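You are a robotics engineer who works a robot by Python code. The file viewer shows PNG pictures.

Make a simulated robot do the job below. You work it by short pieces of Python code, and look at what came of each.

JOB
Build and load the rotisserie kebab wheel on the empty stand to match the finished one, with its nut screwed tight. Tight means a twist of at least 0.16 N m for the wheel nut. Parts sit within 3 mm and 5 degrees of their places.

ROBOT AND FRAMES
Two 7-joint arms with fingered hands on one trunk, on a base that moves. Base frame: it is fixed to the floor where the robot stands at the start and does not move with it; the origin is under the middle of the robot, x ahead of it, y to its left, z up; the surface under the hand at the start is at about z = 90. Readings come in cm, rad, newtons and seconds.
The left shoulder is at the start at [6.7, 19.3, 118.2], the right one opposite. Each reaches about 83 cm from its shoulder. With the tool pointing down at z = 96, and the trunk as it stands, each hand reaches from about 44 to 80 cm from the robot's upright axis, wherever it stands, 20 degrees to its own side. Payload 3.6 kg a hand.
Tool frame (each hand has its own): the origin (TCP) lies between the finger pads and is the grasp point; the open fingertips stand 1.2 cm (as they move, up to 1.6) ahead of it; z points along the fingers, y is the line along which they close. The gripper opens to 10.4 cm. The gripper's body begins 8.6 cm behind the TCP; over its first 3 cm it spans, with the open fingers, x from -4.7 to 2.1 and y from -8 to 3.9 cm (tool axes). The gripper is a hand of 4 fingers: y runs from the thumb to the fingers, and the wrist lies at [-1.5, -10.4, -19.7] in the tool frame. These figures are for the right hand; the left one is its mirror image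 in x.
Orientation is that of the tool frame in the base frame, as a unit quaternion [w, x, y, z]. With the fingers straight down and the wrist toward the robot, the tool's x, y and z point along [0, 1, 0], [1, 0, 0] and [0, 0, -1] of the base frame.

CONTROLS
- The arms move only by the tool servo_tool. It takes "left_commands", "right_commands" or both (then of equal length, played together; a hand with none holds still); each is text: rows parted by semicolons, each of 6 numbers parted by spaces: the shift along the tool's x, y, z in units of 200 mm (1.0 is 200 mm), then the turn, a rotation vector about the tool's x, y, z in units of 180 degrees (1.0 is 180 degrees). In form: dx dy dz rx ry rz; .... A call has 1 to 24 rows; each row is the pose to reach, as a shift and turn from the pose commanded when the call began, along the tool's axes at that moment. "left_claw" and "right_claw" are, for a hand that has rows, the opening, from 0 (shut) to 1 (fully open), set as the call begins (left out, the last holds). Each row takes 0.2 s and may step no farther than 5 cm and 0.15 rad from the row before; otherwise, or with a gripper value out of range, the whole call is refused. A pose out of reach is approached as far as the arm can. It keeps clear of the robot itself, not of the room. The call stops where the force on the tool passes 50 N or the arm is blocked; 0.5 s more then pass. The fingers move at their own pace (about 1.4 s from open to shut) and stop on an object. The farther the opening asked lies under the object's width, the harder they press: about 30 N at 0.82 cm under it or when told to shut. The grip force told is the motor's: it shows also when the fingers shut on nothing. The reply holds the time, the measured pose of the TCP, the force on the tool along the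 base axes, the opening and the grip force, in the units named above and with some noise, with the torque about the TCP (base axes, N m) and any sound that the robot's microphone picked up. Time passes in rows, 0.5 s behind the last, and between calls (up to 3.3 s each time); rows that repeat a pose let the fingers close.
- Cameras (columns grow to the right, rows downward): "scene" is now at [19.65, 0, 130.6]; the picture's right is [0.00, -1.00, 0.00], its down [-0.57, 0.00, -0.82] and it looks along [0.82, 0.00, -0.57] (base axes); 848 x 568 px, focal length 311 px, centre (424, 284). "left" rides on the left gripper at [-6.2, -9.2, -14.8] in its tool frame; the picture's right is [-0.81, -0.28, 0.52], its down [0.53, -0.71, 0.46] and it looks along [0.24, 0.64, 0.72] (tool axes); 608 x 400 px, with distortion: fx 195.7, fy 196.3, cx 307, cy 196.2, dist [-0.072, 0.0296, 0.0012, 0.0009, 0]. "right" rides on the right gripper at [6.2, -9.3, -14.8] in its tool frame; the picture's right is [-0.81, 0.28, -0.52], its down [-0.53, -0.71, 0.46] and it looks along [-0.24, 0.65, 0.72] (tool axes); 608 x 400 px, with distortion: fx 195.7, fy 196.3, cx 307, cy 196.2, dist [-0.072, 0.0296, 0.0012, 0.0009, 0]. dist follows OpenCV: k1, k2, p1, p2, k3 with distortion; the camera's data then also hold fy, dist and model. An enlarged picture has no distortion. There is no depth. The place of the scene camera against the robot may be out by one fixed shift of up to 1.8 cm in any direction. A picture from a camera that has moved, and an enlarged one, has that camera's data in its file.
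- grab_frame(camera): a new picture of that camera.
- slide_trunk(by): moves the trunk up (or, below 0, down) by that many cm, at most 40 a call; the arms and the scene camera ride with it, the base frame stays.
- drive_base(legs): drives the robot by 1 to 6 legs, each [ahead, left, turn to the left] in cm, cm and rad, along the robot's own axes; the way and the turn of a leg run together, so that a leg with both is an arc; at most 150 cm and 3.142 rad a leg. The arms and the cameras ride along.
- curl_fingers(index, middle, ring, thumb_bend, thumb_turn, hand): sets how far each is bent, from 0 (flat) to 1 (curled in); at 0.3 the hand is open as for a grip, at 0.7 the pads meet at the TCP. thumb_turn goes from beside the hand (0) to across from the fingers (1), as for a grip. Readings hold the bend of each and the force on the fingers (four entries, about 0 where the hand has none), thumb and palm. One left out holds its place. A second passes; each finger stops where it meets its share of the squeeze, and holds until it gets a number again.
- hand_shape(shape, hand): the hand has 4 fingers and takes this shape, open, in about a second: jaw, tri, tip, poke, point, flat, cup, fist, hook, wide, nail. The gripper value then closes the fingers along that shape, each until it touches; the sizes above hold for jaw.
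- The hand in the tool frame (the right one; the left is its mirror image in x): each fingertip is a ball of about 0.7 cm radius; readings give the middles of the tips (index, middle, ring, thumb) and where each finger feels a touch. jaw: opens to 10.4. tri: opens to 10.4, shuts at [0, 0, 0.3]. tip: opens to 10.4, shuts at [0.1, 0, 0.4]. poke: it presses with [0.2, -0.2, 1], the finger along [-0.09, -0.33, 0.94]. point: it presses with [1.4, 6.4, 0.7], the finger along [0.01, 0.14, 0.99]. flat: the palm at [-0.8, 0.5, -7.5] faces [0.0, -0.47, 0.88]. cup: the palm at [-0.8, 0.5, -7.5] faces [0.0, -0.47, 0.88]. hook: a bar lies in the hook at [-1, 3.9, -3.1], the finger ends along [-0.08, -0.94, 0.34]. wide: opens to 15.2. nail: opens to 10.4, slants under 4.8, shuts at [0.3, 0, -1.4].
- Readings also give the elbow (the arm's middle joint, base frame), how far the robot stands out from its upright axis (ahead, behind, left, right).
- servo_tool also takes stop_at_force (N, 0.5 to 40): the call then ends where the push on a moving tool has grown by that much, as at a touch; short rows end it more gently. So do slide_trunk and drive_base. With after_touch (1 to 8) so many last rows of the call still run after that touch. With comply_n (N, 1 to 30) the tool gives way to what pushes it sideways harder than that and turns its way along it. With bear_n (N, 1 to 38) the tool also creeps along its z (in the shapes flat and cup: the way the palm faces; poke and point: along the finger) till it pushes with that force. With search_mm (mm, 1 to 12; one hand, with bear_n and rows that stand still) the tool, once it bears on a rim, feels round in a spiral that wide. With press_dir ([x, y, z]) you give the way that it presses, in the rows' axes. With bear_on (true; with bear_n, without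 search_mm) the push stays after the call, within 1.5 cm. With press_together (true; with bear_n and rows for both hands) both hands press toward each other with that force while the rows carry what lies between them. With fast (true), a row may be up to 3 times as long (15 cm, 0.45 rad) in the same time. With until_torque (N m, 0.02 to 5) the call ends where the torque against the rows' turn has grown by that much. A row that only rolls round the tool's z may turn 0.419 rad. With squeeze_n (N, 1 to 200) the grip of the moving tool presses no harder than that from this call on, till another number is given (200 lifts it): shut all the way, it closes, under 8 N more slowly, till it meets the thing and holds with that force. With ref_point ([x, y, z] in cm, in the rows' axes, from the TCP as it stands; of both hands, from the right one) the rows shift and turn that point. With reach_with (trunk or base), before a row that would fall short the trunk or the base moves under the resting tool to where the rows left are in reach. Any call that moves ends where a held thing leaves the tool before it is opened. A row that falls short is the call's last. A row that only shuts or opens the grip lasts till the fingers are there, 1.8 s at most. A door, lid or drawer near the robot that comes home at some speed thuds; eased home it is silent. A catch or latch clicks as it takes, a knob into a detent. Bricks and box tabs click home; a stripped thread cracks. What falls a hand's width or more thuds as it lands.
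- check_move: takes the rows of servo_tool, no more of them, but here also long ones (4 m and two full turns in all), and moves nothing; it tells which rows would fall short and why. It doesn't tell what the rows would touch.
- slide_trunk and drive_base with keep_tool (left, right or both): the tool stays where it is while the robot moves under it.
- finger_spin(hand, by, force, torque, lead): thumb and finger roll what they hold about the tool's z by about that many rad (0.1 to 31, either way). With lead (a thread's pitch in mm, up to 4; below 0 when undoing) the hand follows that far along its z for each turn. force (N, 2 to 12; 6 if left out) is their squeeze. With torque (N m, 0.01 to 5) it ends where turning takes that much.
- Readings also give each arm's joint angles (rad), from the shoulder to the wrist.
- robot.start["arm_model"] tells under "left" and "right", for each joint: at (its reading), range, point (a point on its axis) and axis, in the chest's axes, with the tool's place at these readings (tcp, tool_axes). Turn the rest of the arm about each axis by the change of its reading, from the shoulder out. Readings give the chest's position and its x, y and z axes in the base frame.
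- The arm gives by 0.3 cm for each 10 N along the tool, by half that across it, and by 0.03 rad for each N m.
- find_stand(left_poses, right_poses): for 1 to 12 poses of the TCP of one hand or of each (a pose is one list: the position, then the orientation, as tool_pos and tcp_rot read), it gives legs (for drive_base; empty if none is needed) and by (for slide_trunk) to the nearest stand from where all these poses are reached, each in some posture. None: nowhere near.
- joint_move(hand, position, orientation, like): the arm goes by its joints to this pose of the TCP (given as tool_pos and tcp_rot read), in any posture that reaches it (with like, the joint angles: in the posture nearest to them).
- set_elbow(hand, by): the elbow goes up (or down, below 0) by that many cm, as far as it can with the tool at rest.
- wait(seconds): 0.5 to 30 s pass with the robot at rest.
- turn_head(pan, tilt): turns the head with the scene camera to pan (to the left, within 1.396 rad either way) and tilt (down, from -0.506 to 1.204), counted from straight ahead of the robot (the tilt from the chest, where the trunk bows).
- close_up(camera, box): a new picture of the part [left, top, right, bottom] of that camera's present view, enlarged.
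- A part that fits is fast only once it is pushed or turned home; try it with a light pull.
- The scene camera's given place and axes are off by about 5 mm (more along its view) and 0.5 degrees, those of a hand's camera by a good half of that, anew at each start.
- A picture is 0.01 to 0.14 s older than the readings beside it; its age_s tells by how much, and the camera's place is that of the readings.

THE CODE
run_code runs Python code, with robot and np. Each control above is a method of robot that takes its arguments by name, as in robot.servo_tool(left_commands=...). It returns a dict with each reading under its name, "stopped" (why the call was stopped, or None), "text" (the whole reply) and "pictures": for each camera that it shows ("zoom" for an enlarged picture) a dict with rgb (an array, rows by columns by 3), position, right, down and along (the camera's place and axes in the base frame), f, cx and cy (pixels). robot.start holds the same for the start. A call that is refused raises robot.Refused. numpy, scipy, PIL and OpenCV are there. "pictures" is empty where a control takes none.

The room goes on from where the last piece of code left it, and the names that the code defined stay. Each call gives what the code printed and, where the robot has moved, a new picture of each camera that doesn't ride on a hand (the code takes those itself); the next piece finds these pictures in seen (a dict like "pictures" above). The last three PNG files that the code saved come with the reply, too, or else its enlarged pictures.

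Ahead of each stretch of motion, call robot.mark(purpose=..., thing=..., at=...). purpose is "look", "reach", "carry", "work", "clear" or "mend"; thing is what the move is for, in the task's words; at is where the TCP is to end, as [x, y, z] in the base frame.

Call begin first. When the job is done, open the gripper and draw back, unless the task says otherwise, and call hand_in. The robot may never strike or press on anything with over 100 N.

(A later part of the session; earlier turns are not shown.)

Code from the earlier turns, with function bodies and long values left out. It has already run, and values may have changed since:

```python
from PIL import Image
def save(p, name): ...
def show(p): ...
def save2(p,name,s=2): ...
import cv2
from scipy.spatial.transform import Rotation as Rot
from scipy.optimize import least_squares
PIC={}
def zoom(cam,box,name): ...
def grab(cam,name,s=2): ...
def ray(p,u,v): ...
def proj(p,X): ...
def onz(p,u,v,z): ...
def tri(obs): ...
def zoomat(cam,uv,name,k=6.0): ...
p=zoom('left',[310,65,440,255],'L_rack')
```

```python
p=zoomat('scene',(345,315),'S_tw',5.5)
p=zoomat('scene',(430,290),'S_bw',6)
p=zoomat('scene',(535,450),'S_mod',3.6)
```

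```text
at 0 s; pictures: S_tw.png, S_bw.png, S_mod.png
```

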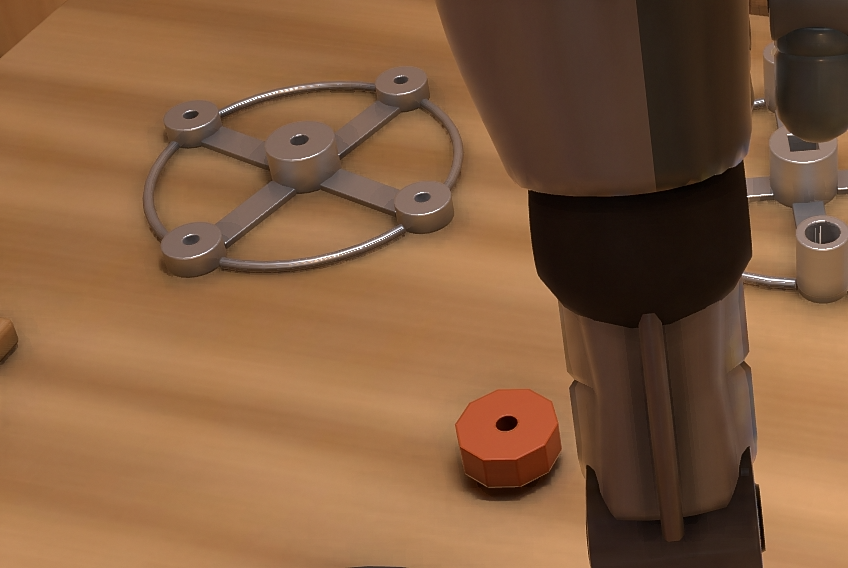

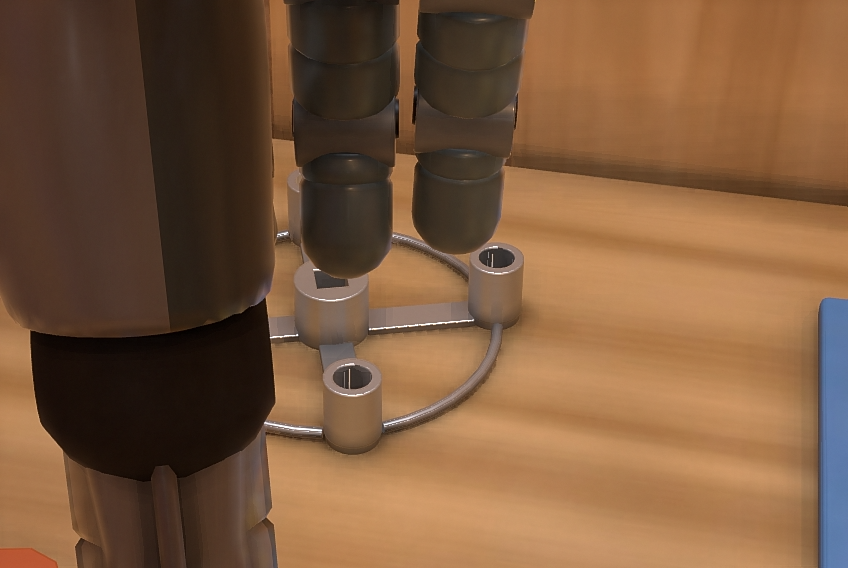

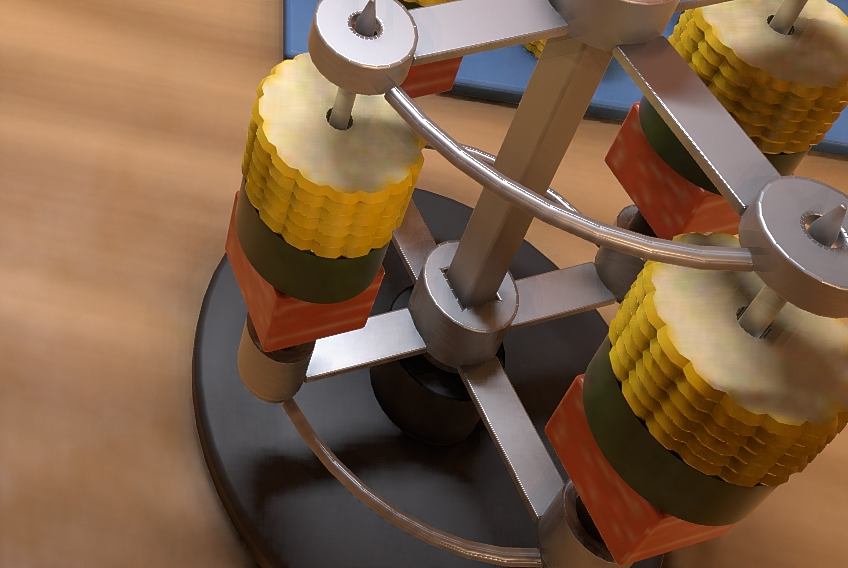

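```python
for n,c in [('S0','scene'),('Z1','scene'),('Z2','scene'),('Z3','scene'),('L0','left'),('R0','right')]: PIC[n]['cam']=c
OBS=[]  # pic, name, u, v, sigma px
def add(pic,s,sig=1.0,**kw):
    for k,(u,v) in kw.items():
        OBS[:]=[o for o in OBS if not(o[0]==pic and o[1]==k)]
        OBS.append((pic,k,u/s,v/s,sig))
add('S_sock',1,so_nn=(423.5,264),so_np=(375.5,254),so_pp=(402,209),so_pn=(449,218.5))
add('R_sock',2,so_nn=(626.5,404),so_np=(567,352),so_pp=(629,309.5),so_pn=(687,359.5),nut=(1103,72))
add('L_sock',2,so_nn=(887,428),so_np=(790,465),so_pp=(737,420.5),so_pn=(831,383),nut=(321.5,152))
add('S_tw',1,nut=(506.5,423),tw=(299,139.5),tw_a=(190.5,114.5),tw_b=(401,79.5),tw_c=(422.5,197),tw_d=(191,239.5))
add('R_wh',2,nut=(581,689.5),tw=(519.5,255.5),tw_a=(423.5,147.5),tw_b=(642.5,254.5),tw_c=(606.5,397),tw_d=(365.5,289.5),bw=(966.5,579.5),bw_l=(834,495),bw_f=(995,480),bw_r=(1096,649),bw_n=(940,682))
add('L_wh',2,nut=(948,587),tw=(275,617),tw_a=(113.5,694),tw_b=(268,529),tw_c=(466,565.5),tw_d=(291,748),bw=(859,208.5),bw_l=(696,335),bw_f=(696,178),bw_r=(1030,54.5),bw_n=(1053,221))
add('S_bw',1,bw_r=(496.5,257),bw_n=(352.5,376.5))
add('S_spin',1,sp_tip=(311.5,57),sk4=(235.5,286.5),sk3=(59.5,394),sp_sh=(344.5,130))
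add('R_rack',2,sk4=(541,206),sk3=(249.5,203),sp_sh=(761,100))
add('L_rack',2,1.5,sp_tip=(441,56),sp_sh=(466.5,111),sk4=(517,233),sk3=(553,319),sk2=(597,430),sk1=(657,573))
add('S_sk',1,sk1=(97,122))
add('Z2',1,sk2=(161.5,235.5))
add('Z1',1,1.2,m_nut=(458.5,108),m_a=(301,163),m_b=(570,283),m_c=(576,113),m_d=(361,40))
add('R2',1,1.2,m_nut=(430.5,182.5),m_a=(311,163),m_b=(423,342),m_c=(473,202),m_d=(386,67))
CAL={'scene':np.zeros(9),'left':np.zeros(6),'right':np.zeros(6)}
def corr(p,cal=None):
    if isinstance(p,str): p=PIC[p]
    cal=cal or CAL; c=cal[p['cam']]
    R=np.stack([p['right'],p['down'],p['along']],1); U,_,Vt=np.linalg.svd(R); R=U@Vt
    R2=R@Rot.from_rotvec(c[3:6]).as_matrix(); pos=np.array(p['position'])+R@c[:3]
    if p['cam']=='scene': pos=pos+c[6:9]
    q=dict(p); q.update(position=pos,right=R2[:,0],down=R2[:,1],along=R2[:,2]); return q
PTS={}
EXTRA=[]  # functions(P,cal)->residual list
def BA(verbose=True):
    global CAL
    from collections import Counter
    cnt=Counter(o[1] for o in OBS); names=[n for n in cnt if cnt[n]>=2]
    for n in names:
        if n not in PTS: PTS[n]=tri([(corr(o[0]),o[2],o[3]) for o in OBS if o[1]==n])[0]
    obs=[o for o in OBS if o[1] in names]; pics=sorted(set(o[0] for o in obs))
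    grp={pn:[o for o in obs if o[0]==pn] for pn in pics}
    def unpack(x): return {'scene':x[:9],'left':x[9:15],'right':x[15:21]},{n:x[21+3*i:24+3*i] for i,n in enumerate(names)}
    sig=np.array([.4,.4,.6]+[.008]*3+[1.]*3+([.2,.2,.3]+[.005]*3)*2)
    def f(x,det=False):
        cal,P=unpack(x); r=[]
        for pn in pics:
            q=corr(pn,cal); g=grp[pn]
            e=proj(q,np.array([P[o[1]] for o in g]))-np.array([o[2:4] for o in g])
            s=np.sqrt(np.array([o[4] for o in g])**2+(q['f']*0.0006)**2)
            r.append((e/s[:,None]).ravel())
            if det:
                for o,ee,ss in zip(g,e,s):
                    if np.linalg.norm(ee)>2.5*ss: print('  big',pn,o[1],ee)
        r.append(x[:21]/sig)
        for fn in EXTRA: r.append(np.ravel(fn(P,cal)))
        return np.concatenate(r)
    x0=np.concatenate([CAL['scene'],CAL['left'],CAL['right']]+[PTS[n] for n in names])
    s=least_squares(f,x0,loss='soft_l1',f_scale=2.0,x_scale='jac'); cal,P=unpack(s.x); CAL={k:v.copy() for k,v in cal.items()}; PTS.update({k:v.copy() for k,v in P.items()})
    cov=np.linalg.inv(s.jac.T@s.jac); sd=np.sqrt(np.diag(cov))
    f(s.x,True); print('cost',s.cost,'n',len(s.fun))
    for k in CAL: print(k,CAL[k][:3],CAL[k][3:6]*57.3,CAL[k][6:])
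    if verbose:
        for i,n in enumerate(names):
            if verbose is True or any(n.startswith(v) for v in verbose): print(n,PTS[n],sd[21+3*i:24+3*i])
def level(names,s=0.02): 
    return lambda P,cal:[(P[n][2]-np.mean([P[m][2] for m in names]))/s for n in names]
EXTRA+= [level(['tw_a','tw_b','tw_c','tw_d']),level(['bw_l','bw_f','bw_r','bw_n']),level(['sk1','sk2','sk3','sk4'],.03),level(['so_nn','so_np','so_pp','so_pn']),level(['m_a','m_b','m_c','m_d'],.03)]
BA()
```

```text
cost 6.331198071509638 n 179
scene [-0.049  0.142 -0.178] [-0.444  0.214  0.044] [-1.011  0.31  -0.452]
left [-0.064 -0.097 -0.052] [-0.091  0.059  0.001] []
right [-0.042  0.063  0.078] [ 0.097  0.087 -0.203] []
so_nn [42.89  13.408 95.099] [0.3   0.208 0.441]
so_np [43.148 14.535 95.098] [0.302 0.203 0.441]
so_pp [44.283 14.265 95.099] [0.312 0.205 0.441]
so_pn [44.029 13.139 95.102] [0.311 0.211 0.441]
nut [55.701 10.912 92.241] [0.44  0.242 0.492]
tw [70.624 21.249 92.212] [0.63  0.229 0.514]
tw_a [73.273 26.352 91.501] [0.663 0.24  0.519]
tw_b [75.764 18.597 91.501] [0.696 0.245 0.519]
tw_c [67.975 16.129 91.5  ] [0.595 0.238 0.518]
tw_d [65.528 23.888 91.5  ] [0.563 0.221 0.518]
bw [69.744  2.056 92.711] [0.652 0.353 0.535]
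bw_l [68.904  7.774 93.047] [0.622 0.289 0.514]
bw_f [75.41   2.893 93.046] [0.712 0.342 0.514]
bw_r [70.519 -3.614 93.045] [0.653 0.396 0.515]
bw_n [64.025  1.283 93.043] [0.562 0.335 0.513]
sp_tip [ 59.05   32.774 112.489] [0.448 0.225 0.295]
sk4 [ 53.736  33.961 107.496] [0.392 0.217 0.324]
sk3 [ 48.395  35.128 107.502] [0.339 0.217 0.324]
sp_sh [ 59.001  32.76  110.026] [0.452 0.229 0.317]
sk2 [ 43.113  36.319 107.499] [0.294 0.221 0.324]
sk1 [ 37.748  37.452 107.496] [0.251 0.223 0.322]
m_nut [ 34.35  -12.278 113.69 ] [0.256 0.429 0.302]
m_a [ 33.18   -6.652 112.105] [0.237 0.355 0.304]
m_b [ 28.752 -13.532 112.098] [0.223 0.435 0.304]
m_c [ 35.539 -17.845 112.101] [0.27  0.499 0.305]
m_d [ 39.967 -11.068 112.107] [0.301 0.416 0.305]
at 0 s; pictures: none, as the robot has not moved
```

```python
AM=robot.start['arm_model']; ST=dict(robot.start)
def Rz(psi,th=0.0):
    # tool down, closing axis at yaw psi (deg), tilted th (deg) about tool y; th>0 leans the hand to tool -x
    p=np.radians(psi); R=np.array([[-np.sin(p),np.cos(p),0],[np.cos(p),np.sin(p),0],[0,0,-1.]]).T
    return R@Rot.from_rotvec([0,np.radians(th),0]).as_matrix()
def q2R(q): return Rot.from_quat([q[1],q[2],q[3],q[0]]).as_matrix()
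def R2q(R): x=Rot.from_matrix(R).as_quat(); return [x[3],x[0],x[1],x[2]]
def chest(st=None):
    st=st or ST; return np.array(st['chest position']),np.array(st['chest axes']).T
def fk(h,q,ch=None):
    m=AM[h]; c,Rc=ch or chest(); R=np.eye(3); t=np.zeros(3); pts=[]; axs=[]
    for i in range(7):
        a=np.array(m['axis'][i]); a=a/np.linalg.norm(a); p=np.array(m['point'][i])
        pts.append(c+Rc@(R@p+t)); axs.append(Rc@R@a)
        Ri=Rot.from_rotvec(a*(q[i]-m['at'][i])).as_matrix(); t=t+R@(p-Ri@p); R=R@Ri
    return c+Rc@(R@np.array(m['tcp'])+t), Rc@R@np.array(m['tool_axes']).T, np.array(pts), np.array(axs)
def ik(h,P,R,q0,ch=None,it=60):
    rg=np.array(AM[h]['range']); q=np.array(q0,float)
    for _ in range(it):
        p,Rr,pts,ax=fk(h,q,ch); e=np.r_[(P-p)/30,Rot.from_matrix(R@Rr.T).as_rotvec()]
        if np.linalg.norm(e)<1e-3: break
        J=np.r_[np.cross(ax,p-pts).T/30,ax.T]; W=np.ones(7)
        for _k in range(2):
            dq=W*((J*W).T@np.linalg.solve((J*W)@(J*W).T+1e-3*np.eye(6),e))
            W[((q<=rg[:,0]+.021)&(dq<0))|((q>=rg[:,1]-.021)&(dq>0))]=0
        dq*=min(1,.3/max(1e-9,abs(dq).max())); q=np.clip(q+dq,rg[:,0]+.02,rg[:,1]-.02)
    return q,np.linalg.norm(e),pts
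for h in ['left','right']:
    p,R,pts,ax=fk(h,ST[h+'_joint angles']); print(h,p,ST[h+'_tool_pos'],pts[[1,3,5]],ST[h+'_elbow'])
def tryp(h,P,psi,th=0,ch=None):
    q,e,pts=ik(h,np.array(P,float),Rz(psi,th),ST[h+'_joint angles'],ch)
    print(h,P,psi,th,'err %.3f'%e,'q',np.round(q,2),'elbow',np.round(pts[3]))
for a in [('left',(59,32.8,108),-103),('left',(59,32.8,114),-103),('left',(43.6,13.8,115),-103),('left',(43.6,13.8,115),-13),('left',(37.7,37.5,104),-103),('left',(38,15.2,112),-60),('left',(70.6,21.2,91.5),-20),('left',(69.7,2,92),-37,-30),('right',(69.7,2,92),8+45,30),('right',(43.6,13.8,116),32,30),
 ('right',(44.9,19.4,115),-13),('right',(42.3,8.2,115),-13),('right',(38,15.2,115),77),('right',(49.2,12.5,115),77),('right',(66,-38,92.5),-15),('right',(68,-25,92.5),0),('right',(50,-22,92.5),0)]: tryp(*a)
```

```text
left [ 36.054  45.73  113.321] [36.08, 45.74, 113.27] [[  6.762  19.33  118.161]
 [  6.858  49.864 111.118]
 [ 25.588  47.225 133.026]] [6.94, 49.86, 111.05]
right [ 35.535   1.804 114.359] [35.43, 1.74, 114.35] [[  6.762 -19.19  118.161]
 [ 35.754 -25.88  127.982]
 [ 25.069   0.327 134.073]] [35.74, -26.19, 127.98]
left (59, 32.8, 108) -103 0 err 0.044 q [-0.93  2.55  1.57  0.42  2.17 -1.92 -1.8 ] elbow [ 34.  34. 123.]
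left (59, 32.8, 114) -103 0 err 0.080 q [-0.82  2.55  1.58  0.43  2.18 -1.99 -1.73] elbow [ 33.  34. 126.]
left (43.6, 13.8, 115) -103 0 err 0.000 q [-0.24  2.35  0.89  1.7   2.73 -1.26 -1.23] elbow [ 23.  40. 135.]
left (43.6, 13.8, 115) -13 0 err 0.000 q [ 0.08  2.3   0.83  2.23  1.73 -0.98  1.02] elbow [ 17.  41. 138.]
left (37.7, 37.5, 104) -103 0 err 0.000 q [ 0.13  1.87  0.26  1.65  2.49 -1.52 -1.7 ] elbow [ 13.  49. 126.]
left (38, 15.2, 112) -60 0 err 0.000 q [ 0.12  2.05  0.68  2.26  2.2  -0.86 -0.18] elbow [ 14.  46. 132.]
left (70.6, 21.2, 91.5) -20 0 err 0.001 q [-1.12  2.55  1.34  1.01  1.64 -0.71  0.08] elbow [ 34.  34. 117.]
left (69.7, 2, 92) -37 -30 err 0.287 q [-1.13  2.55  1.32  1.21  2.29 -0.59 -0.21] elbow [ 34.  35. 117.]
right (69.7, 2, 92) 53 30 err 0.709 q [ 1.77  0.5  -1.39  0.99 -1.42  0.91 -2.98] elbow [ 34. -31. 108.]
right (43.6, 13.8, 116) 32 30 err 0.000 q [ 1.99  0.31 -1.04  1.85 -1.77  1.33 -2.01] elbow [ 37. -26. 118.]
right (44.9, 19.4, 115) -13 0 err 0.000 q [ 2.41 -0.27 -1.38  1.32 -1.89  1.89 -1.42] elbow [ 34.  -8. 129.]
right (42.3, 8.2, 115) -13 0 err 0.000 q [ 2.37  0.08 -1.33  1.83 -1.8   1.99 -1.28] elbow [ 36. -19. 129.]
right (38, 15.2, 115) 77 0 err 0.001 q [ 2.12  0.15 -1.1   1.8  -1.6   1.41 -2.81] elbow [ 38. -21. 122.]
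right (49.2, 12.5, 115) 77 0 err 0.334 q [ 1.99  0.28 -0.99  1.52 -1.65  1.44 -2.98] elbow [ 36. -28. 123.]
right (66, -38, 92.5) -15 0 err 0.001 q [ 1.83  0.93 -1.41  1.25 -2.08  0.99 -2.44] elbow [ 27. -43. 114.]
right (68, -25, 92.5) 0 0 err 0.000 q [ 1.85  0.75 -1.43  1.28 -2.08  0.99 -2.5 ] elbow [ 31. -38. 114.]
right (50, -22, 92.5) 0 0 err 0.001 q [ 1.78  1.14 -1.48  2.16 -2.32  1.2  -2.  ] elbow [ 22. -46. 114.]
at 0 s; pictures: none, as the robot has not moved
```

```python
def vz(p,u,v,xy):
    # point on the ray nearest to the vertical through xy
    o,d=ray(corr(p),u,v); t=np.dot(np.array(xy)-o[:2],d[:2])/np.dot(d[:2],d[:2]); return o+t*d
print('sk1 collar',vz('S_sk',431,423,PTS['sk1'][:2]),'sk2',vz('S_sk',635,241,PTS['sk2'][:2]))
print('sk1 collar tri',tri([(corr('S_sk'),432,423),(corr('L_rack'),717.5/2,703/2)]))
print('sk2 collar tri',tri([(corr('S_sk'),636,241),(corr('L_rack'),668/2,581/2),(corr('R_rack'),121/2,718/2)]))
print('sp collar',tri([(corr('S_spin'),501.5,470),(corr('R_rack'),762/2,588/2)]))
print('rack corner',tri([(corr('S_spin'),612,461.5),(corr('R_rack'),881/2,648/2),(corr('L_rack'),592/2,303/2)]))
print('table corner',tri([(corr('S_spin'),771,206),(corr('R_rack'),1158/2,456/2),(corr('L_rack'),402/2,194/2)]))
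for uv in [(322,133),(346,137),(368,124)]: print('sp top corner',onz(corr('S_spin'),*uv,110.03))
for uv in [(728,84),(757,111),(792,112)]: print('sp top corner R',onz(corr('R_rack'),uv[0]/2,uv[1]/2,110.03))
def ikb(h,P,R,q0,ch,ez=None):
    rg=np.array(AM[h]['range'])
    def f(q):
        p,Rr,pts,_=fk(h,q,ch); r=np.r_[(P-p),30*Rot.from_matrix(R@Rr.T).as_rotvec()]
        return np.r_[r,0.02*(pts[3][2]-ez)]
    s=least_squares(f,np.clip(q0,rg[:,0]+.03,rg[:,1]-.03),bounds=(rg[:,0]+.02,rg[:,1]-.02),max_nfev=60)
    return s.x,np.linalg.norm(s.fun[:6]),fk(h,s.x,ch)[2]
def tryp(h,P,psi,th=0,dz=0,dx=0):
    c,Rc=chest(); ch=(c+[dx,0,dz],Rc)
    q,e,pts=ikb(h,np.array(P,float),Rz(psi,th),ST[h+'_joint angles'],ch,115+dz)
    print(h[0],P,psi,th,'dz',dz,'err %.2f'%e,'q',np.round(q,2),'el',np.round(pts[3]))
for dz in [0,10]:
  for a in [('left',(59,32.8,108),-13,0),('left',(59,32.8,108),-103,0),('left',(43.6,13.8,115),-13,0),('left',(43.6,13.8,115),-103,0),('left',(70.6,21.2,91.5),-20,0),('left',(69.7,2,92),-37,-22),('left',(69.7,2,92),53,-25),('left',(43.6,13.8,97),-58,-25),('left',(43.6,13.8,116),-58,-25),
 ('right',(44.9,19.4,115),-13,0),('right',(42.3,8.2,115),-13,0),('right',(38,15.2,115),77,0),('right',(49.2,12.5,115),77,0),('right',(49.2,12.5,105),77,0),('right',(66,-38,92.5),-15,0)]: tryp(*a,dz=dz)
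```

```text
sk1 collar [37.737 37.458 96.196] sk2 [43.101 36.327 96.165]
sk1 collar tri (array([37.758, 37.517, 96.116]), array([0.022, 0.022]))
sk2 collar tri (array([43.102, 36.286, 96.18 ]), array([0.01 , 0.031, 0.021]))
sp collar (array([58.681, 32.532, 96.149]), array([0.026, 0.026]))
rack corner (array([61.509, 30.251, 94.19 ]), array([0.036, 0.049, 0.018]))
table corner (array([88.757, 34.042, 90.533]), array([0.096, 0.095, 0.036]))
sp top corner [ 58.79   33.342 110.03 ]
sp top corner [ 58.509  32.416 110.03 ]
sp top corner [ 59.43   32.255 110.03 ]
sp top corner R [ 58.647  33.311 110.03 ]
sp top corner R [ 58.487  32.473 110.03 ]
sp top corner R [ 59.46   32.318 110.03 ]
l (59, 32.8, 108) -13 0 dz 0 err 0.02 q [-1.13  2.04  1.92  1.56  1.41 -1.26  0.22] el [ 23.  46. 119.]
l (59, 32.8, 108) -103 0 dz 0 err 0.98 q [ 2.22  0.48 -1.65  0.19  2.2  -1.99 -1.91] el [ 35.  31. 123.]
l (43.6, 13.8, 115) -13 0 dz 0 err 0.00 q [-1.13  2.28  2.26  2.23  1.37 -1.81  1.01] el [ 29.  42. 119.]
l (43.6, 13.8, 115) -103 0 dz 0 err 0.00 q [ 1.83  0.7  -0.67  1.7   1.98 -1.87 -0.64] el [ 32.  38. 115.]
l (70.6, 21.2, 91.5) -20 0 dz 0 err 0.00 q [-1.13  2.54  1.37  1.    1.62 -0.73  0.08] el [ 34.  35. 117.]
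l (69.7, 2, 92) -37 -22 dz 0 err 0.27 q [ 1.86  0.02 -1.11  0.19  1.75 -1.09 -0.55] el [ 38.  17. 114.]
l (69.7, 2, 92) 53 -25 dz 0 err 0.00 q [ 1.96  0.16 -1.74  1.15  0.79 -1.31  2.25] el [ 38.  22. 115.]
l (43.6, 13.8, 97) -58 -25 dz 0 err 0.00 q [ 1.83  1.09 -1.43  1.86  2.05 -1.03 -0.27] el [ 24.  46. 115.]
l (43.6, 13.8, 116) -58 -25 dz 0 err 0.00 q [ 1.8   0.85 -0.7   1.74  1.98 -1.64  0.12] el [ 29.  42. 115.]
r (44.9, 19.4, 115) -13 0 dz 0 err 0.01 q [ 2.3  -0.29 -1.27  1.32 -2.04  1.99 -1.47] el [ 35.  -7. 127.]
r (42.3, 8.2, 115) -13 0 dz 0 err 0.01 q [ 2.37  0.08 -1.33  1.83 -1.8   1.99 -1.28] el [ 36. -19. 129.]
r (38, 15.2, 115) 77 0 dz 0 err 0.00 q [ 1.88 -0.02 -0.83  1.79 -1.82  1.72 -2.85] el [ 38. -16. 115.]
r (49.2, 12.5, 115) 77 0 dz 0 err 4.00 q [ 2.15  0.22 -1.19  1.59 -1.57  1.32 -2.98] el [ 37. -23. 123.]
r (49.2, 12.5, 105) 77 0 dz 0 err 3.22 q [ 2.17  0.29 -1.53  1.68 -1.57  0.99 -2.98] el [ 37. -25. 122.]
r (66, -38, 92.5) -15 0 dz 0 err 0.00 q [ 1.88  0.94 -1.5   1.24 -2.05  0.96 -2.43] el [ 27. -43. 115.]
l (59, 32.8, 108) -13 0 dz 10 err 0.00 q [-1.13  1.99  1.6   1.61  1.39 -0.95  0.28] el [ 22.  47. 128.]
l (59, 32.8, 108) -103 0 dz 10 err 0.35 q [ 2.    0.48 -1.17  0.2   1.77 -1.9  -1.99] el [ 36.  31. 128.]
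l (43.6, 13.8, 115) -13 0 dz 10 err 0.00 q [-1.13  2.12  1.87  2.38  1.18 -1.49  1.11] el [ 25.  45. 128.]
l (43.6, 13.8, 115) -103 0 dz 10 err 0.00 q [ 1.83  0.91 -1.07  1.82  2.02 -1.51 -0.85] el [ 28.  42. 125.]
l (70.6, 21.2, 91.5) -20 0 dz 10 err 0.02 q [ 1.74  0.5  -1.57  0.8   1.52 -0.64 -0.06] el [ 34.  32. 120.]
l (69.7, 2, 92) -37 -22 dz 10 err 2.08 q [ 1.67 -0.01 -0.73  0.19  1.4  -0.97 -0.67] el [ 37.  17. 119.]
l (69.7, 2, 92) 53 -25 dz 10 err 0.00 q [ 1.98 -0.02 -2.26  0.95  1.03 -0.97  2.49] el [ 38.  17. 124.]
l (43.6, 13.8, 97) -58 -25 dz 10 err 0.00 q [ 1.92  1.02 -1.85  1.76  2.18 -0.75 -0.54] el [ 25.  44. 125.]
l (43.6, 13.8, 116) -58 -25 dz 10 err 0.00 q [ 1.79  1.04 -1.08  1.85  2.03 -1.3  -0.09] el [ 24.  45. 125.]
r (44.9, 19.4, 115) -13 0 dz 10 err 0.00 q [ 2.02 -0.28 -1.34  1.46 -2.27  1.99 -1.4 ] el [ 36.  -8. 128.]
r (42.3, 8.2, 115) -13 0 dz 10 err 0.00 q [ 2.12  0.08 -1.42  1.96 -2.04  1.99 -1.19] el [ 38. -19. 131.]
r (38, 15.2, 115) 77 0 dz 10 err 0.00 q [ 1.91  0.2  -1.22  1.92 -1.81  1.31 -2.79] el [ 38. -23. 125.]
r (49.2, 12.5, 115) 77 0 dz 10 err 3.22 q [ 2.17  0.29 -1.53  1.68 -1.57  0.99 -2.98] el [ 37. -25. 132.]
r (49.2, 12.5, 105) 77 0 dz 10 err 2.46 q [ 2.21  0.25 -1.9   1.67 -1.57  0.63 -2.98] el [ 37. -24. 132.]
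r (66, -38, 92.5) -15 0 dz 10 err 0.00 q [ 1.96  0.82 -2.02  1.1  -1.93  0.58 -2.24] el [ 30. -40. 125.]
at 0 s; pictures: none, as the robot has not moved
```

```python
LOG=[]
def upd(r,quiet=False):
    global ST
    ST.update({k:v for k,v in r.items() if k not in('pictures',)}); LOG.append({k:v for k,v in r.items() if k!='pictures'})
    if r.get('stopped'): print('STOPPED:',r['stopped'])
    return r
def pose(h): return np.array(ST[h+'_tool_pos'],float), q2R(ST[h+'_tcp_rot'])
def ang(R):
    psi=np.degrees(np.arctan2(R[1,1],R[0,1])); d=Rot.from_matrix(Rz(psi).T@R).as_rotvec(degrees=True); return np.array([psi,d[1],d[0]])
def rep(*hs):
    for h in hs or ('left','right'):
        p,R=pose(h); print(h,'pos',p,'psi,th,rx',np.round(ang(R),1),'F',ST[h+'_ft_force'],'M',ST[h+'_moment'],'w',ST[h+'_width'],'g',ST[h+'_grip_force'],'q',np.round(ST[h+'_joint angles'],2),'el',ST[h+'_elbow'])
    print('t',ST['t'],'chest',ST['chest position'])
robot.mark(purpose='reach',thing='spindle and bottom wheel',at=[36.1,45.7,123.3])
r=upd(robot.slide_trunk(by=10)); print(r['text'])
r=upd(robot.hand_shape(shape='tip',hand='left')); print(ST['left_fingertips'],ST['left_bend'],ST['left_width'])
```

```text
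t: 1.8
left_tool_pos: [36.16, 45.77, 123.22]
left_tcp_rot: [-0.001, 0.707, 0.707, -0.001]
left_ft_force: [0.2, 0.3, 1.3]
left_moment: [0.02, 0.0, 0.0]
left_width: 10.35
left_grip_force: 0.1
left_shape: jaw
left_bend: [0.3, 0.3, 0.3, 0.3, 0.97]
left_finger forces: [0.1, 0.1, 0.0, 0.0, 0.0, 0.1]
left_fingertips: [[-0.6, 5.83, 0.34], [1.12, 5.95, 0.33], [2.81, 5.96, 0.0], [-0.02, -5.86, 0.21]]
left_joint angles: [0.367, 1.272, 0.616, 1.932, 1.358, -1.758, 0.183]
left_elbow: [5.88, 49.35, 121.9]
right_tool_pos: [35.74, 1.65, 124.3]
right_tcp_rot: [0.0, 0.707, 0.707, -0.001]
right_ft_force: [0.4, 0.9, 0.4]
right_moment: [-0.02, -0.03, -0.02]
right_width: 10.33
right_grip_force: 0.1
right_shape: jaw
right_bend: [0.3, 0.3, 0.3, 0.3, 0.97]
right_finger forces: [0.0, 0.0, 0.0, 0.1, 0.1, 0.0]
right_fingertips: [[0.67, 5.84, 0.32], [-1.13, 5.89, 0.33], [-2.83, 5.9, -0.05], [0.01, -5.85, 0.18]]
right_joint angles: [2.082, 0.36, -1.306, 2.159, -1.773, 1.862, -1.415]
right_elbow: [30.88, -27.95, 138.69]
trunk travel left (down, up): [-51.4, 2.2]
robot x, y, heading: [-0.09, -0.06, -0.001]
stands out: [43.7, 26.0, 56.5, 34.1]
chest position: [0.29, 0.05, 129.61]
chest axes: [[0.9768, -0.0001, -0.2144], [0.0, 1.0, -0.0001], [0.2144, 0.0001, 0.9768]]
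head pan, tilt: [0.0, 0.606]
[[0.05, 5.78, 0.29], [0.92, -0.32, -4.29], [2.5, -0.71, -5.16], [-0.02, -5.86, 0.21]] [0.31, 0.9, 0.93, 0.3, 0.97] 10.35
at 3 s; pictures: scene
```

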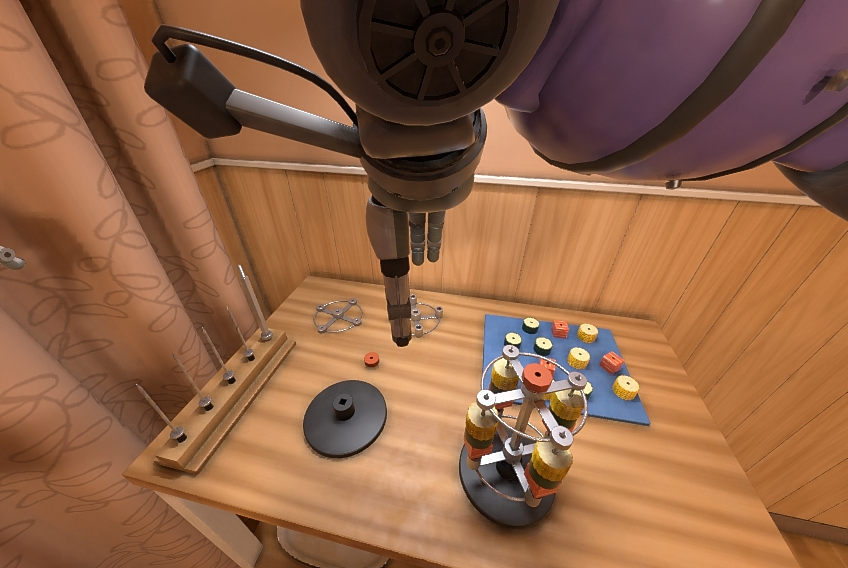

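```python
p=grab('scene','S1',1); show({k:v for k,v in p.items() if k not in('cam','state')})
p=grab('left','L2'); p=grab('right','R3')
```

```text
{'position': [13.38, 0.0, 142.01], 'right': [0.0, -1.0, 0.0], 'down': [-0.5696, 0.0, -0.8219], 'along': [0.8219, 0.0, -0.5696], 'f': 310.7, 'cx': 424.0, 'cy': 284.0, 'age_s': 0.054, 'rgb': ''}
at 3 s; pictures: S1.png, L2.png, R3.png
```

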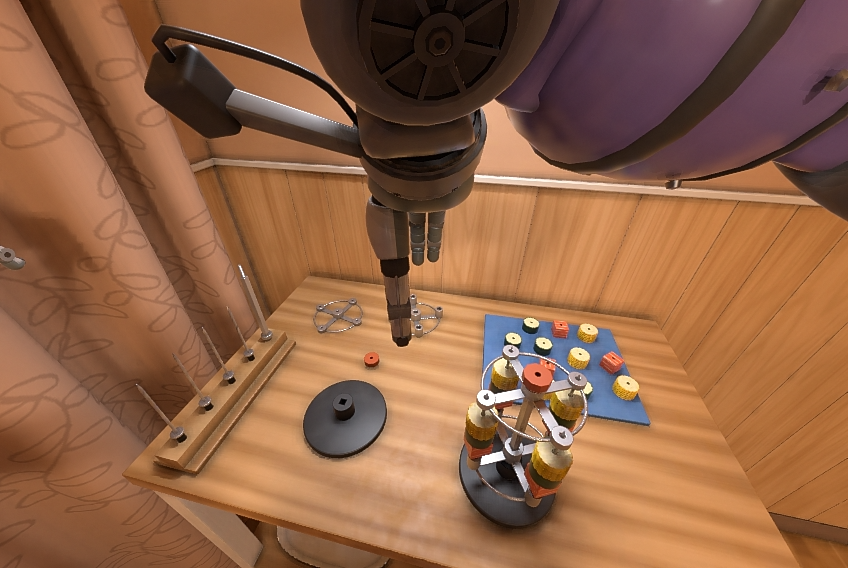

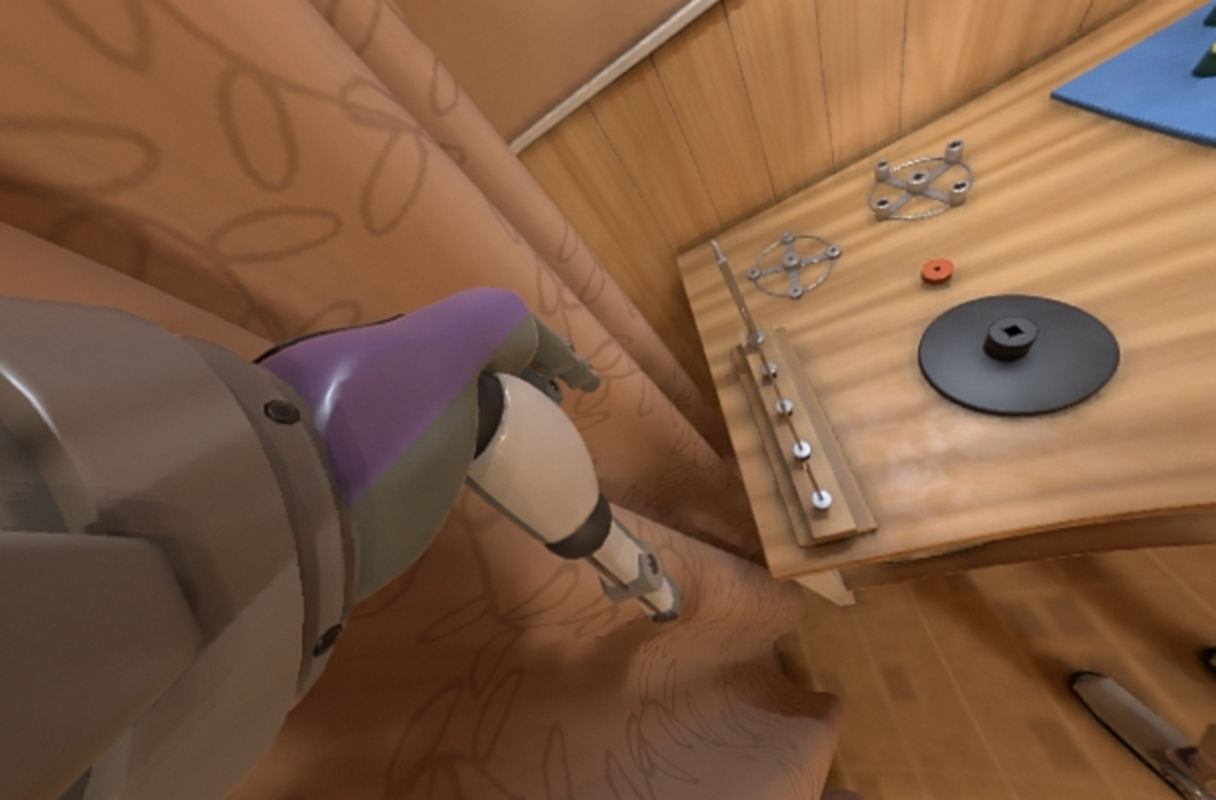

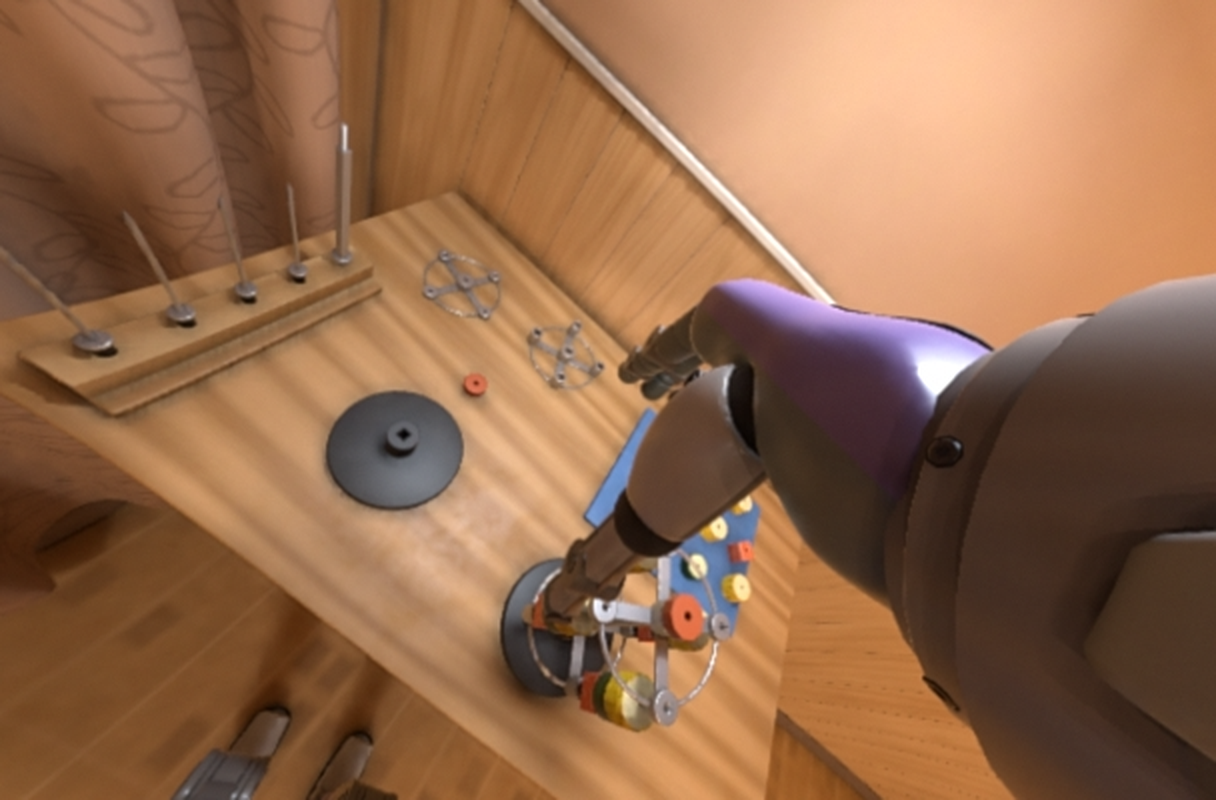

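```python
for uv in [(123,476),(378,567)]: print('edge',onz(corr('S1'),*uv,90.5))
for uv in [(160,497),(545,797)]: print('edge R',onz(corr('R3'),uv[0]/2,uv[1]/2,90.5))
print('toe L',tri([(corr('R3'),278/2,708/2),(corr('L2'),1072/2,677/2)]), onz(corr('R3'),278/2,708/2,2),onz(corr('R3'),362/2,733/2,2))
print('knee ray at z=50,70',onz(corr('R3'),240/2,755/2,50),onz(corr('R3'),240/2,755/2,70))
def tryp(h,P,psi,th=0,dx=0,dy=0,ez=124,q0=None):
    c,Rc=chest(); ch=(c+[dx,dy,0],Rc)
    q,e,pts=ikb(h,np.array(P,float),Rz(psi,th),q0 if q0 is not None else ST[h+'_joint angles'],ch,ez)
    print(h[0],P,psi,th,'err %.2f'%e,'q',np.round(q,2),'el',np.round(pts[3]))
for dx,dy in [(6,0),(7,3)]:
  print(dx,dy)
  for a in [('left',(59,32.8,107),-13,0),('left',(43.6,13.8,113),-13,0),('left',(38,15.2,110),-30,0),('left',(70.6,21.2,91.5),-20,0),('right',(69.7,2,92),-37,22),('right',(43.6,13.8,97),32,22),('right',(43.6,13.8,116),32,22),
 ('right',(44.9,19.4,115),-13,0),('right',(42.3,8.2,115),-13,0),('right',(38,15.2,115),77,0),('right',(49.2,12.5,115),77,-10),('right',(49.2,12.5,105),77,-10),('right',(66,-38,92.5),-15,0)]: tryp(*a,dx=dx,dy=dy)
```

```text
edge [34.062 45.882 90.5  ]
edge [23.478  5.964 90.5  ]
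edge R [30.028 27.107 90.5  ]
edge R [ 20.04  -17.125  90.5  ]
toe L (array([ 8.222, 10.545, -7.291]), array([0.252, 0.252])) [ 9.13  10.381  2.   ] [ 9.363 -9.467  2.   ]
knee ray at z=50,70 [10.135 10.067 50.   ] [13.76  9.59 70.  ]
6 0
l (59, 32.8, 107) -13 0 err 0.00 q [ 1.33  1.16 -1.06  1.67  1.24 -1.06  0.27] el [ 22.  47. 124.]
l (43.6, 13.8, 113) -13 0 err 0.00 q [ 1.43  1.   -1.02  2.45  1.05 -1.59  1.08] el [ 26.  44. 124.]
l (38, 15.2, 110) -30 0 err 2.54 q [ 1.23  1.21 -0.92  2.49  1.19 -1.31  0.7 ] el [ 20.  48. 124.]
l (70.6, 21.2, 91.5) -20 0 err 0.01 q [ 1.56  0.55 -1.82  0.91  1.62 -0.52  0.04] el [ 35.  33. 122.]
r (69.7, 2, 92) -37 22 err 0.00 q [ 1.67  0.02 -2.15  0.99 -2.23  0.89 -0.88] el [ 39. -17. 124.]
r (43.6, 13.8, 97) 32 22 err 0.00 q [ 1.64  0.32 -1.9   1.89 -2.44  0.73 -1.58] el [ 38. -27. 124.]
r (43.6, 13.8, 116) 32 22 err 0.00 q [ 1.58  0.32 -1.21  2.   -2.04  1.31 -1.95] el [ 38. -26. 124.]
r (44.9, 19.4, 115) -13 0 err 0.00 q [ 1.77 -0.28 -1.38  1.51 -2.24  1.99 -1.33] el [ 37.  -8. 129.]
r (42.3, 8.2, 115) -13 0 err 0.00 q [ 1.86  0.07 -1.45  2.   -2.02  1.99 -1.12] el [ 39. -19. 132.]
r (38, 15.2, 115) 77 0 err 0.00 q [ 1.58  0.18 -1.2   1.98 -1.87  1.36 -2.76] el [ 39. -22. 124.]
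r (49.2, 12.5, 115) 77 -10 err 0.34 q [ 2.06  0.28 -1.72  1.75 -1.6   0.83 -2.98] el [ 38. -25. 137.]
r (49.2, 12.5, 105) 77 -10 err 0.01 q [ 1.71  0.29 -1.63  1.75 -1.92  0.89 -2.98] el [ 39. -25. 127.]
r (66, -38, 92.5) -15 0 err 0.00 q [ 1.58  0.89 -1.82  1.17 -2.09  0.65 -2.22] el [ 30. -42. 124.]
7 3
l (59, 32.8, 107) -13 0 err 0.00 q [ 1.35  1.15 -1.09  1.77  1.18 -1.08  0.39] el [ 23.  50. 124.]
l (43.6, 13.8, 113) -13 0 err 0.00 q [ 1.48  0.89 -1.08  2.48  1.02 -1.66  1.19] el [ 30.  45. 124.]
l (38, 15.2, 110) -30 0 err 3.47 q [ 1.38  1.08 -1.08  2.49  1.16 -1.37  0.82] el [ 25.  49. 124.]
l (70.6, 21.2, 91.5) -20 0 err 0.00 q [ 1.64  0.53 -1.98  1.02  1.54 -0.46  0.27] el [ 37.  36. 124.]
r (69.7, 2, 92) -37 22 err 0.00 q [ 1.66  0.14 -2.08  1.14 -2.34  0.93 -0.86] el [ 40. -18. 124.]
r (43.6, 13.8, 97) 32 22 err 0.00 q [ 1.64  0.42 -1.91  1.99 -2.48  0.73 -1.58] el [ 38. -27. 124.]
r (43.6, 13.8, 116) 32 22 err 0.00 q [ 1.57  0.42 -1.19  2.1  -2.01  1.31 -1.95] el [ 38. -26. 124.]
r (44.9, 19.4, 115) -13 0 err 0.00 q [ 1.81 -0.18 -1.42  1.67 -2.15  1.99 -1.24] el [ 39.  -8. 130.]
r (42.3, 8.2, 115) -13 0 err 0.00 q [ 1.88  0.16 -1.45  2.12 -1.99  1.99 -1.08] el [ 40. -18. 132.]
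r (38, 15.2, 115) 77 0 err 0.00 q [ 1.58  0.27 -1.18  2.09 -1.84  1.36 -2.74] el [ 40. -22. 124.]
r (49.2, 12.5, 115) 77 -10 err 0.22 q [ 2.06  0.38 -1.71  1.86 -1.61  0.84 -2.98] el [ 38. -25. 137.]
r (49.2, 12.5, 105) 77 -10 err 0.00 q [ 1.69  0.39 -1.6   1.85 -1.95  0.91 -2.98] el [ 39. -26. 126.]
r (66, -38, 92.5) -15 0 err 0.00 q [ 1.56  0.94 -1.8   1.16 -2.04  0.62 -2.32] el [ 29. -40. 124.]
at 3 s; pictures: none, as the robot has not moved
```

```python
from scipy.ndimage import map_coordinates, gaussian_filter
def campose(cam):
    p=dict(robot.grab_frame(camera=cam)['pictures'][cam]); p['cam']=cam; return p
_n=[0]
def look(cam,X,k=6.0,name=None,base=None):
    base=base or campose(cam); uv=proj(corr(base),X).mean(0)
    W,H=(848,568) if cam=='scene' else (608,400); w,h=W/k,H/k
    l=min(max(uv[0]-w/2,0),W-w); t=min(max(uv[1]-h/2,0),H-h)
    r=robot.close_up(camera=cam,box=[round(l),round(t),round(l+w),round(t+h)]); p=dict(r['pictures']['zoom']); p['cam']=cam
    if name is None: _n[0]+=1; name='v%d'%_n[0]
    p['name']=name; PIC[name]=p; return p
def samp(p,uv,sg=0.8):
    key='_g%g'%sg
    if key not in p: p[key]=gaussian_filter(np.asarray(p['rgb'],np.float32),(sg,sg,0))
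    uv=np.asarray(uv); sh=uv.shape[:-1]; uv=uv.reshape(-1,2)
    return np.stack([map_coordinates(p[key][...,c],[uv[:,1]-.5,uv[:,0]-.5],order=1,mode='constant',cval=np.nan) for c in range(3)],-1).reshape(*sh,3)
def fitcirc(p,C,r,win=.15,Rm=np.eye(3),fixr=False,angs=None,it=3):
    # circle of radius r about C in the plane spanned by Rm[:,0],Rm[:,1]
    q=corr(p); C=np.array(C,float); a=np.linspace(0,2*np.pi,72,endpoint=False) if angs is None else np.radians(angs)
    e=np.outer(np.cos(a),Rm[:,0])+np.outer(np.sin(a),Rm[:,1])
    for i in range(it):
        w=win*(1,.6,.4)[min(i,2)]; s=np.linspace(-w,w,41)
        X=C+e[:,None,:]*(r+s)[None,:,None]; I=samp(p,proj(q,X.reshape(-1,3)).reshape(len(a),-1,2))
        g=np.nan_to_num(np.linalg.norm(np.gradient(I,axis=1),axis=2)); j=g.argmax(1); d=s[j]; ok=(j>0)&(j<40)
        if ok.sum()<8: return C,r,0
        f=lambda x:(d-x[0]*np.cos(a)-x[1]*np.sin(a)-(0 if fixr else x[2]))[ok]
        x=least_squares(f,np.zeros(3),loss='cauchy',f_scale=.015).x
        C=C+x[0]*Rm[:,0]+x[1]*Rm[:,1]; r=r+(0 if fixr else x[2]); inl=(abs(f(x))<.025).sum()/len(a)
    return C,r,inl
def circ(C,r,Rm=np.eye(3),n=40):
    a=np.linspace(0,2*np.pi,n); return np.array(C)+r*(np.outer(np.cos(a),Rm[:,0])+np.outer(np.sin(a),Rm[:,1]))
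def tile(p,X,half=None,curves=(),size=300,txt=''):
    q=corr(p); uv=proj(q,X).mean(0)
    if half is None: half=1.6
    hp=half*q['f']/np.dot(np.atleast_2d(X).mean(0)-q['position'],q['along'])
    s=size/(2*hp); M=np.array([[s,0,-(uv[0]-hp-.5)*s-.5],[0,s,-(uv[1]-hp-.5)*s-.5]])
    im=cv2.warpAffine(np.asarray(p['rgb']).astype(np.uint8),M,(size,size),flags=cv2.INTER_CUBIC)
    for c in curves:
        w=(proj(q,c)-(uv-hp))*s-.5
        for u,v in w:
            if abs(u)<1e4 and abs(v)<1e4: cv2.circle(im,(int(u*16),int(v*16)),12,(0,255,0),-1,cv2.LINE_AA,4)
    cv2.putText(im,txt,(3,14),0,.45,(255,255,255),1,cv2.LINE_AA); return im
def sheet(ts,name='sheet.png',cols=4):
    ts=list(ts); cols=min(cols,len(ts))
    while len(ts)%cols: ts.append(np.zeros_like(ts[0]))
    Image.fromarray(np.vstack([np.hstack(ts[i:i+cols]) for i in range(0,len(ts),cols)])).save(name)
PTS['so']=np.mean([PTS[k] for k in ['so_nn','so_np','so_pp','so_pn']],0)
CIRC={'so':1.8,'nut':.3,'tw':.3,'tw_a':.27,'tw_b':.27,'tw_c':.27,'tw_d':.27,'bw_l':.55,'bw_f':.55,'bw_r':.55,'bw_n':.55}
def autoobs(cam,names,tiles=None,minq=.6,win=.2):
    b=campose(cam); W,H=(848,568) if cam=='scene' else (608,400)
    for n in names:
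        q=corr(b)
        if np.dot(PTS[n]-q['position'],q['along'])<3: continue
        u,v=proj(q,PTS[n])[0]
        if not(8<u<W-8 and 8<v<H-8): continue
        p=look(cam,PTS[n],base=b); C,r,inl=fitcirc(p,PTS[n],CIRC[n],win=win)
        good=inl>=minq and abs(r-CIRC[n])<.06
        if good: add(p['name'],1,.5,**{n:tuple(proj(corr(p),C)[0])})
        else: del PIC[p['name']]
        print(cam,n,C-PTS[n],'r %.3f q %.2f'%(r,inl),'' if good else 'REJ')
        if tiles is not None: tiles.append(tile(p,C,max(1.0,r*1.4),[circ(C,r,n=16)],200,cam[0]+' '+n+('' if good else ' X')))
T=[]
autoobs('scene',['so','nut','tw','tw_a','tw_c','bw_r'],T)
autoobs('left',['so','nut','tw','tw_a','tw_c','bw_r'],T)
autoobs('right',['so','nut','tw','tw_a','tw_c','bw_r'],T)
sheet(T,cols=6)
```

```text
scene so [-0.012  0.037  0.   ] r 1.633 q 0.90 REJ
scene nut [0.021 0.034 0.   ] r 0.329 q 0.97 
scene tw [-0.002  0.032  0.   ] r 0.329 q 0.79 
scene tw_a [0.034 0.042 0.   ] r 0.271 q 0.68 
scene tw_c [-0.     0.028  0.   ] r 0.284 q 0.68 
scene bw_r [-0.003 -0.005  0.   ] r 0.605 q 0.85 
left so [0.19 0.14 0.  ] r 1.619 q 0.97 REJ
left nut [0.214 0.136 0.   ] r 0.325 q 0.89 
left tw [0.23  0.136 0.   ] r 0.326 q 0.74 
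left tw_a [0.266 0.132 0.   ] r 0.275 q 0.79 
left tw_c [0.232 0.148 0.   ] r 0.279 q 0.79 
left bw_r [0.236 0.148 0.   ] r 0.603 q 0.68 
right so [ 0.012 -0.161  0.   ] r 1.626 q 0.97 REJ
right nut [ 0.072 -0.149  0.   ] r 0.320 q 0.90 
right tw [ 0.014 -0.11   0.   ] r 0.318 q 0.69 
right tw_a [-0.004 -0.118  0.   ] r 0.265 q 0.57 REJ
right tw_c [ 0.039 -0.103  0.   ] r 0.268 q 0.74 
right bw_r [ 0.184 -0.162  0.   ] r 0.595 q 0.64
at 3 s; pictures: sheet.png
```

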